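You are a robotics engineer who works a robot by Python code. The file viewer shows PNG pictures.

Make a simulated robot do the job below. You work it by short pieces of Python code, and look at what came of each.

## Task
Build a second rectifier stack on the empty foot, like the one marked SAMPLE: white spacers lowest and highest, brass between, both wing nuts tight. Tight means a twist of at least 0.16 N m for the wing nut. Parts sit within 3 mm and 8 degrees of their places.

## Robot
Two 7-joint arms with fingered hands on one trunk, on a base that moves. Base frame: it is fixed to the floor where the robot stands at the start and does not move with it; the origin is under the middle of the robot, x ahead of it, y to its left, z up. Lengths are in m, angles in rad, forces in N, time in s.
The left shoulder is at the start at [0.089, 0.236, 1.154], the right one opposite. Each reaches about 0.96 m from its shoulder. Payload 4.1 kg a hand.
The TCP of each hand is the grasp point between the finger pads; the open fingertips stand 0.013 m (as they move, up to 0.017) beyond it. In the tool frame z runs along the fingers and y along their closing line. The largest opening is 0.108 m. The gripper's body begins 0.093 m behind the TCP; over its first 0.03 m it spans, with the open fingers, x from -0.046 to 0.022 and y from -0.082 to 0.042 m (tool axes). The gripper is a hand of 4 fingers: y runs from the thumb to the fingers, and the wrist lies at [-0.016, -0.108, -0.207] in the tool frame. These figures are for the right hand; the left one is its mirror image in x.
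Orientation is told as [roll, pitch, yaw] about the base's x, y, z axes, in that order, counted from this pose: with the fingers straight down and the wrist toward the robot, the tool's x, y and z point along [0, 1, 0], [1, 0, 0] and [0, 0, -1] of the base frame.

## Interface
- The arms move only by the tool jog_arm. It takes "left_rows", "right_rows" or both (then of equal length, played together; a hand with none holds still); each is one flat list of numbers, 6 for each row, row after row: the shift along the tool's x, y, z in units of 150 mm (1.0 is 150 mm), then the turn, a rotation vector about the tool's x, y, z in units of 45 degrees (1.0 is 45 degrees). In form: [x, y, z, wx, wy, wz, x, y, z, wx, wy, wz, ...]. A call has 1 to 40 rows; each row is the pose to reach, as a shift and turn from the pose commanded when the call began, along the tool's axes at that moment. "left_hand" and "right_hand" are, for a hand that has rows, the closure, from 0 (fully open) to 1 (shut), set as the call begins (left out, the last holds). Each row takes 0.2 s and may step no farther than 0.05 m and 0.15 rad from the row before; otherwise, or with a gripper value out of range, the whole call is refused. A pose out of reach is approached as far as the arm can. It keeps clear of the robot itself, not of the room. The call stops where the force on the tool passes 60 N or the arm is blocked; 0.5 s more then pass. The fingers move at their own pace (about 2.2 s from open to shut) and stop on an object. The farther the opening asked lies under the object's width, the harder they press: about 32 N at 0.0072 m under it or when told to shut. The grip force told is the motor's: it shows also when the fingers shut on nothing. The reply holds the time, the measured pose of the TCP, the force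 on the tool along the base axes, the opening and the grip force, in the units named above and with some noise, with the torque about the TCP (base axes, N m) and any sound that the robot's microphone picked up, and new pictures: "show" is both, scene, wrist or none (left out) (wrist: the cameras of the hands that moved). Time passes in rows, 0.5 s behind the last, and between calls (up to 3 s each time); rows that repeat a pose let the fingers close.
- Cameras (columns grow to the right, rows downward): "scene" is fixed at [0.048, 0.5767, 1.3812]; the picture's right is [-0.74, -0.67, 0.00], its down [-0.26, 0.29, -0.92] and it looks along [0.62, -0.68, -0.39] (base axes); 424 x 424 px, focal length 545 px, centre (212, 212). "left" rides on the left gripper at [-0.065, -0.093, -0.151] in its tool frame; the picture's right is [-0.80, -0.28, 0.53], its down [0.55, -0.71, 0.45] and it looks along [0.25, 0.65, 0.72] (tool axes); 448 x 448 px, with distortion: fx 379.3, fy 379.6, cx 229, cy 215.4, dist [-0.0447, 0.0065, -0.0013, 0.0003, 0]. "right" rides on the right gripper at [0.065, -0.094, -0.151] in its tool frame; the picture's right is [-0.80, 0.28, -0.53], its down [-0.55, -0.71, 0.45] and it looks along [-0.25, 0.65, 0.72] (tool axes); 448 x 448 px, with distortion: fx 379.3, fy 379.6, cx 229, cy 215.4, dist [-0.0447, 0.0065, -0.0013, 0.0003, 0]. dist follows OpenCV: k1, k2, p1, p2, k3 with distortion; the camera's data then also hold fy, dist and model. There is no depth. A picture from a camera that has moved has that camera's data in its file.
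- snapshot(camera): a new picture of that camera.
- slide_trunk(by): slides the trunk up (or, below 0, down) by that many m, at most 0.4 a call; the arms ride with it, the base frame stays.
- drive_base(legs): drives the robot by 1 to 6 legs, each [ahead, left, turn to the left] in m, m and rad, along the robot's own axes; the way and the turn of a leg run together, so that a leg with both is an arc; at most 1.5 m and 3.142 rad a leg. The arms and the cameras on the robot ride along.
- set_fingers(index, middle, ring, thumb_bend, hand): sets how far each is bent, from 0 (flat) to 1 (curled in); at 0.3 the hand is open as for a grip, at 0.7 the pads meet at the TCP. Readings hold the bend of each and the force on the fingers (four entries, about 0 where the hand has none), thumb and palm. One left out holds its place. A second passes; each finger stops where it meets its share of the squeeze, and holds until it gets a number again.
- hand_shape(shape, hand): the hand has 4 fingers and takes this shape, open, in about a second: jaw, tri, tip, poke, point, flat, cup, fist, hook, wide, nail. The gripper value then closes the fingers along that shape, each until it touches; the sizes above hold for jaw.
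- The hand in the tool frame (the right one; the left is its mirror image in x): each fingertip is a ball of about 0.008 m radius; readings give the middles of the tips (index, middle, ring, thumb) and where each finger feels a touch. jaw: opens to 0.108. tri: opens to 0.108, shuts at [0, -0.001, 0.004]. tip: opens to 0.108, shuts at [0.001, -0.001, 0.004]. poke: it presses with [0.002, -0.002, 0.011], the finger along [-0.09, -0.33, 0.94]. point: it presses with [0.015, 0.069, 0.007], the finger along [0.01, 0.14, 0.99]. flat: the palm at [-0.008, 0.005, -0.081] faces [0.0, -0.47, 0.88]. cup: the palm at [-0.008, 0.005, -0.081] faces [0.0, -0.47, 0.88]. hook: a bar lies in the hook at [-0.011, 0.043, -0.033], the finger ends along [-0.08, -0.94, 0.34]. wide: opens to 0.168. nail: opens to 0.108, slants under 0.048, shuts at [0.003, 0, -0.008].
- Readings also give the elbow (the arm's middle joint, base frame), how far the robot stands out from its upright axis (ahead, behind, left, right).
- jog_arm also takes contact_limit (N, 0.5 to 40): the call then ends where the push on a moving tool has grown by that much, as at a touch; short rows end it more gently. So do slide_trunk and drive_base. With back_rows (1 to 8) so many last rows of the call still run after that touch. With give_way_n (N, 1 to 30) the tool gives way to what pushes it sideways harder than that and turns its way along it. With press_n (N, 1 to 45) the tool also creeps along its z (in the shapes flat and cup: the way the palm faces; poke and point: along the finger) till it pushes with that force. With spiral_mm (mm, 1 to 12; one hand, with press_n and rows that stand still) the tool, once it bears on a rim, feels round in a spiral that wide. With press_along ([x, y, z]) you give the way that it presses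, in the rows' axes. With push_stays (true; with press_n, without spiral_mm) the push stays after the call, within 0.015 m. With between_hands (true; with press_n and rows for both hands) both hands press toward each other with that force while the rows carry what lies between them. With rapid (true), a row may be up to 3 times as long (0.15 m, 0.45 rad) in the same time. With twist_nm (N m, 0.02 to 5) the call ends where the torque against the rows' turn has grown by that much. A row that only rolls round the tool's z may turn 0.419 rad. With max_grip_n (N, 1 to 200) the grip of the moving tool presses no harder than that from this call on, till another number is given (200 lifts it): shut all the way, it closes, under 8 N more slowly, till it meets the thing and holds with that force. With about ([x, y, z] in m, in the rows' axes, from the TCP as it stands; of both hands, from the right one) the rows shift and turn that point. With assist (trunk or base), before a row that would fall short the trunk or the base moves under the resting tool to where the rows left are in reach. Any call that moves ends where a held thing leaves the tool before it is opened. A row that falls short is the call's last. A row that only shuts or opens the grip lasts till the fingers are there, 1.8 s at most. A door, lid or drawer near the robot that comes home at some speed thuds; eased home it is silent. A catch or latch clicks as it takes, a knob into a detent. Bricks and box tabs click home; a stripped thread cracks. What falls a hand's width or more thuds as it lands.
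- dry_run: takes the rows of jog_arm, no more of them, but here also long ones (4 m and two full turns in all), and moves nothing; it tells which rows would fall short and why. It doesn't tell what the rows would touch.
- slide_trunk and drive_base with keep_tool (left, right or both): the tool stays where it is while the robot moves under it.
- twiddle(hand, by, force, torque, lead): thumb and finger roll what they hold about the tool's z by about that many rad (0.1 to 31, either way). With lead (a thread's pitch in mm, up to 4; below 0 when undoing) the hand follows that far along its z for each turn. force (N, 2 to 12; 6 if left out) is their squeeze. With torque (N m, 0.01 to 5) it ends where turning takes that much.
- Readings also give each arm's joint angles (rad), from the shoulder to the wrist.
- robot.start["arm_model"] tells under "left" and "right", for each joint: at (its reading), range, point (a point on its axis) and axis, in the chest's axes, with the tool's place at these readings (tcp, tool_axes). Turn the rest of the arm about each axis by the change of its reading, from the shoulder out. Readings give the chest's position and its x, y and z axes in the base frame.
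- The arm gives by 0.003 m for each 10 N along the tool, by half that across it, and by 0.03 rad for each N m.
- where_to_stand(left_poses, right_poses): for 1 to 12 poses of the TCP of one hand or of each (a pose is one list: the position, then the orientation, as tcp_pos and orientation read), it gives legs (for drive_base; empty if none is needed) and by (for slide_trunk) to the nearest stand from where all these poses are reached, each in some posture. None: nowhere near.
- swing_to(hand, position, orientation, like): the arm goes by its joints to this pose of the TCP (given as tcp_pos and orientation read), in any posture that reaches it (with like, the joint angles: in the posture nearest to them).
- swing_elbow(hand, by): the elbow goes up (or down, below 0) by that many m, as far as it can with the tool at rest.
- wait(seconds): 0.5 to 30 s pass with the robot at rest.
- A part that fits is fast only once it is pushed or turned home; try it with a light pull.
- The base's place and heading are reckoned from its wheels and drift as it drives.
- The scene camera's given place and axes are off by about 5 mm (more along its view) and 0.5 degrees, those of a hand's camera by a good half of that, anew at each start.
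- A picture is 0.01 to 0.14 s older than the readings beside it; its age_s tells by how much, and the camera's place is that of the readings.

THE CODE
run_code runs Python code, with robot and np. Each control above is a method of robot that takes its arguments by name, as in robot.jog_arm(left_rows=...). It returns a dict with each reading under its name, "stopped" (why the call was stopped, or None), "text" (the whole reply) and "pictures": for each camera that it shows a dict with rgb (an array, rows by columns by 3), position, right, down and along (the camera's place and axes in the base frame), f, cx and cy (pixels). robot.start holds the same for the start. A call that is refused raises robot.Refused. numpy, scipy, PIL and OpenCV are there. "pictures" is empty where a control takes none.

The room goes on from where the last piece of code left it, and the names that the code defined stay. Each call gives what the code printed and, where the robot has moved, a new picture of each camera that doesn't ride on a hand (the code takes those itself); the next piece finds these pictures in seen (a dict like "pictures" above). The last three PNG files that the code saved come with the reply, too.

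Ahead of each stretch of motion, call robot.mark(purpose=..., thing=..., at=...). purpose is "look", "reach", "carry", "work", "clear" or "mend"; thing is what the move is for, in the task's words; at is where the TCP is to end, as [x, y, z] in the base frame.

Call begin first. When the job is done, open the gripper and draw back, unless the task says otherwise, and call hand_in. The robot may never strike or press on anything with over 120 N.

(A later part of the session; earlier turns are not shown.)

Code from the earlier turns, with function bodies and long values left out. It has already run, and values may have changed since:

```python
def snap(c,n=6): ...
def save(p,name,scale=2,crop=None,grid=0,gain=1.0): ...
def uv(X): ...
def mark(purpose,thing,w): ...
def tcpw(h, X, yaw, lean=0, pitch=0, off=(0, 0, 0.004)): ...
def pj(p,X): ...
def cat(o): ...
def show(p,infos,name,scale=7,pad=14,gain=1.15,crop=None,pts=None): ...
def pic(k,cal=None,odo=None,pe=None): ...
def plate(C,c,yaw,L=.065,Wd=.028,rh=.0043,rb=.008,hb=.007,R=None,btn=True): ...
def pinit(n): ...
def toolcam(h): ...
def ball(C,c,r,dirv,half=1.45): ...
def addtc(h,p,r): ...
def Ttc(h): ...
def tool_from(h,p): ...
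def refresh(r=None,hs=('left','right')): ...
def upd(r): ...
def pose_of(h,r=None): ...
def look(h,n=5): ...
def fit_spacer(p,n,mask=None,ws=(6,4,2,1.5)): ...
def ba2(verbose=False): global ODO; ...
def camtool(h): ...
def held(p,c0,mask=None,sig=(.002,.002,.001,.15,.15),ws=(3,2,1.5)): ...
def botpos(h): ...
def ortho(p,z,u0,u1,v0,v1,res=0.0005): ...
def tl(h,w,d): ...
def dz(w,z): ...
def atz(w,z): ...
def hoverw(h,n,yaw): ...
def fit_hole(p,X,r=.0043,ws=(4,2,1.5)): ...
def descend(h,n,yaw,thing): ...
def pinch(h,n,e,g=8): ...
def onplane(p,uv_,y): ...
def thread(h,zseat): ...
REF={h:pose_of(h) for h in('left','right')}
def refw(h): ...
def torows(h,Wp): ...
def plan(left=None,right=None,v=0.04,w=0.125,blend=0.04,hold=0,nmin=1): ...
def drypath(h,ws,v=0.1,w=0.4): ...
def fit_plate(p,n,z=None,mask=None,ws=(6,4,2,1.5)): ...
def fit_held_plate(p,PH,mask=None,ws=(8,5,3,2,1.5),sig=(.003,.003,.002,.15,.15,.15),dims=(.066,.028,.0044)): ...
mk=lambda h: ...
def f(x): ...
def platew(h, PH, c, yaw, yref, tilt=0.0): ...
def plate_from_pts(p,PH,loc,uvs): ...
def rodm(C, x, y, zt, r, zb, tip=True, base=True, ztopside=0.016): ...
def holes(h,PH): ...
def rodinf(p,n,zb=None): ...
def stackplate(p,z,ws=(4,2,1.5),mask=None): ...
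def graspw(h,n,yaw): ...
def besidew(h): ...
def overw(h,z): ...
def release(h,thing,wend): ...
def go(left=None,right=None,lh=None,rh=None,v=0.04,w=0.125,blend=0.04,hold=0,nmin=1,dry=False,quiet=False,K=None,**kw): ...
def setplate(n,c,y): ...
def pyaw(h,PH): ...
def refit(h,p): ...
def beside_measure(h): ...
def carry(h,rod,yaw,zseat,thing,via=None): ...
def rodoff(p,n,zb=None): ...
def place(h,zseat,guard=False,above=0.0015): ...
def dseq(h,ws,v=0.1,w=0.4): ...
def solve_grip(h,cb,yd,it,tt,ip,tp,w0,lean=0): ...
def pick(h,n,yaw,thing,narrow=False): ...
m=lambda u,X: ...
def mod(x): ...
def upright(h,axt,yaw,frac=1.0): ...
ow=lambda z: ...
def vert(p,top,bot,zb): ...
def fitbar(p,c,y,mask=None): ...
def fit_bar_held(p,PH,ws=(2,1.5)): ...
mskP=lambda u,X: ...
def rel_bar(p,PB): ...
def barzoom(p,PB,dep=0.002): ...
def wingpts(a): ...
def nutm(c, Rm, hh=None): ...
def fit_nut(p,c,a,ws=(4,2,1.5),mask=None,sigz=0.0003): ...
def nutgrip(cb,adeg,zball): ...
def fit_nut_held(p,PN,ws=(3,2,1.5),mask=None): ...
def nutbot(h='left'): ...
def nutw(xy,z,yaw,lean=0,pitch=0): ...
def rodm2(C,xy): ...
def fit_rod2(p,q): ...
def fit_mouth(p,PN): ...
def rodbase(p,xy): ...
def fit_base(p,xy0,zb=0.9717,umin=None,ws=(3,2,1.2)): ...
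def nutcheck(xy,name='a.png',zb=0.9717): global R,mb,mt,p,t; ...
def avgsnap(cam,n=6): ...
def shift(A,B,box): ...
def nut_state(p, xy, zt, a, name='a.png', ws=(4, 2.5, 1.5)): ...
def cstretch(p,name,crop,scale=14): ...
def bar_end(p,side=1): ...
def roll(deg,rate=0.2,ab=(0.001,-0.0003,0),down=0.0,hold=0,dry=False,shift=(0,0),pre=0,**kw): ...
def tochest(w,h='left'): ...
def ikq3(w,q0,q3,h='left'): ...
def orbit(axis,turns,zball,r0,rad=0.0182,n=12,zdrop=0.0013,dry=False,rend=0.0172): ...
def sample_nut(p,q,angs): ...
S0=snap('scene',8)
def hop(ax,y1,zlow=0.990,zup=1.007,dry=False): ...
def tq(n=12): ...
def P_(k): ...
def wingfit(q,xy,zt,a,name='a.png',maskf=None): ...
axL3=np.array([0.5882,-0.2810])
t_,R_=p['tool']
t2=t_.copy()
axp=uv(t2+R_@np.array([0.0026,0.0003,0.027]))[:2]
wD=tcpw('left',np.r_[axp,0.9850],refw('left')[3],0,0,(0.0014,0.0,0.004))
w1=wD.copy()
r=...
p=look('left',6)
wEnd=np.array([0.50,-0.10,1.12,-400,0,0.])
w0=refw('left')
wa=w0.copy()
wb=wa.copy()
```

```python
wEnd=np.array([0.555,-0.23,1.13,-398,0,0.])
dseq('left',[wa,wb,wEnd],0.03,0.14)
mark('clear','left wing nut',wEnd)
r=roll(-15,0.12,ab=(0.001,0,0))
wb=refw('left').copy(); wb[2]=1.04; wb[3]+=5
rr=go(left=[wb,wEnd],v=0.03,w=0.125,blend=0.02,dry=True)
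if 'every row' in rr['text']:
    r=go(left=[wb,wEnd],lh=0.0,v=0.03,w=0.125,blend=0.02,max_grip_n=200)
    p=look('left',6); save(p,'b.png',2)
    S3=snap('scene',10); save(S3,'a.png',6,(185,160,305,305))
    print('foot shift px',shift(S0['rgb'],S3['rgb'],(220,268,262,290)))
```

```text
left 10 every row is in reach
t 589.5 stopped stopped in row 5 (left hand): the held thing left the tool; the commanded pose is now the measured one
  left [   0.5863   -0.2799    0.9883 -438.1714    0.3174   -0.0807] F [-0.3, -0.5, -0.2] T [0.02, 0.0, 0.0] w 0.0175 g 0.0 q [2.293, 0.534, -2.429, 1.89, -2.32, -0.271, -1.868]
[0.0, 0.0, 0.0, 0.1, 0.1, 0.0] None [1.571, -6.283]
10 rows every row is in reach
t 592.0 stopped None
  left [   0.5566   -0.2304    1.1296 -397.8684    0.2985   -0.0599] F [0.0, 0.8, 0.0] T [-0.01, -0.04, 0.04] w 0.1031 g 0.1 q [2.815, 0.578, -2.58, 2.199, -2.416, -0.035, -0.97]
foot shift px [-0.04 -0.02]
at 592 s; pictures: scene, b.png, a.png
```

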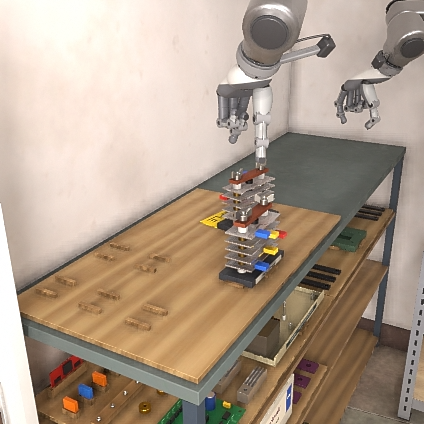

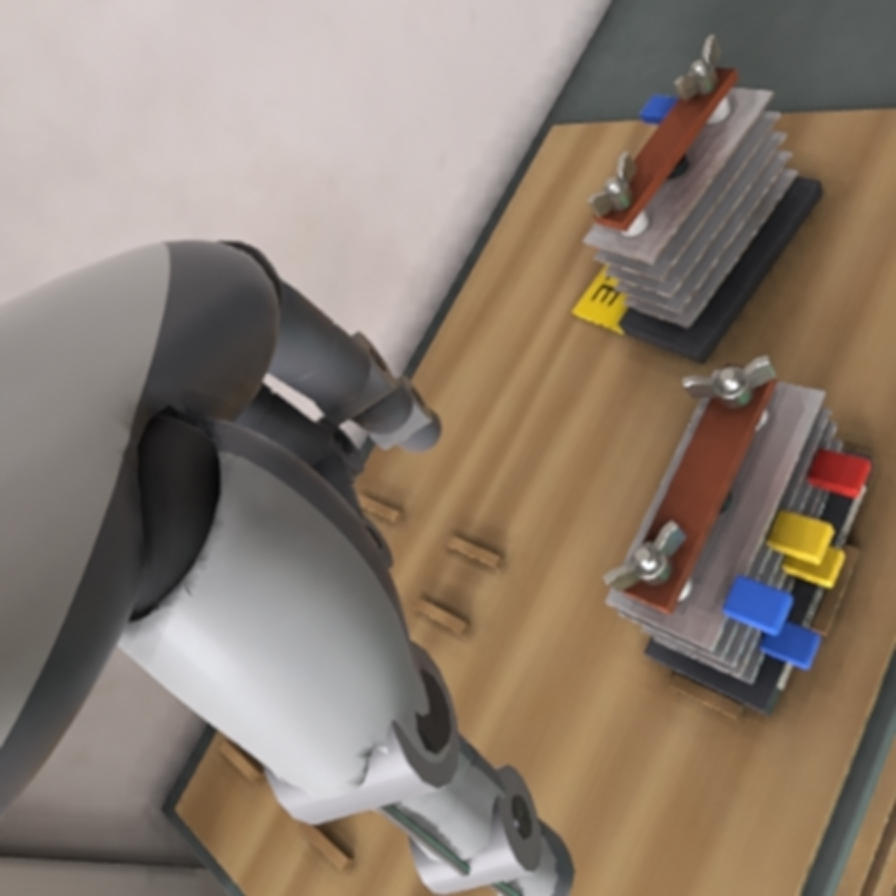

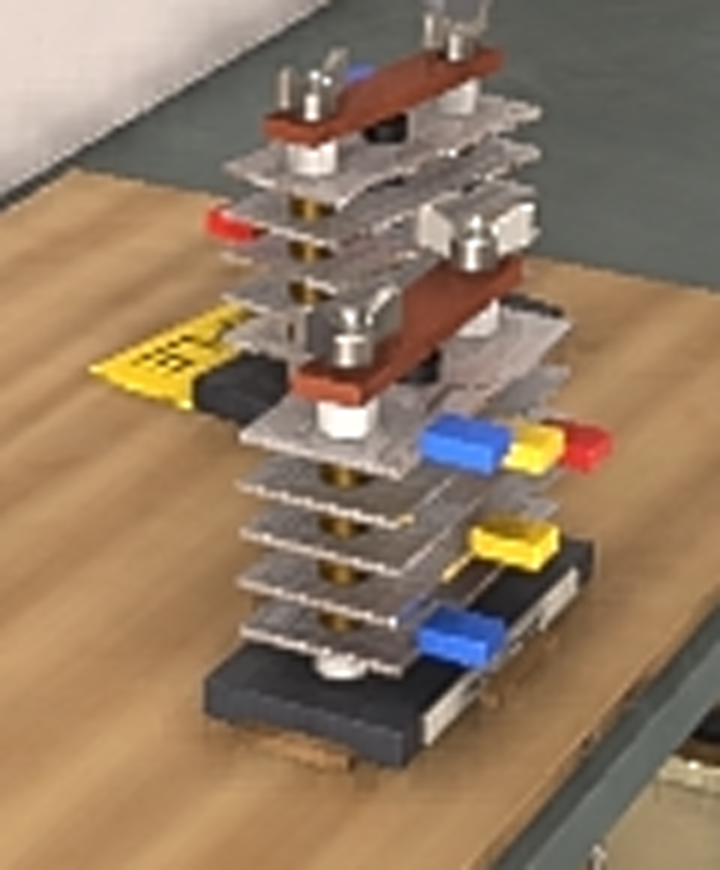

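Request:
hand_in()

```text
Handed in.
```

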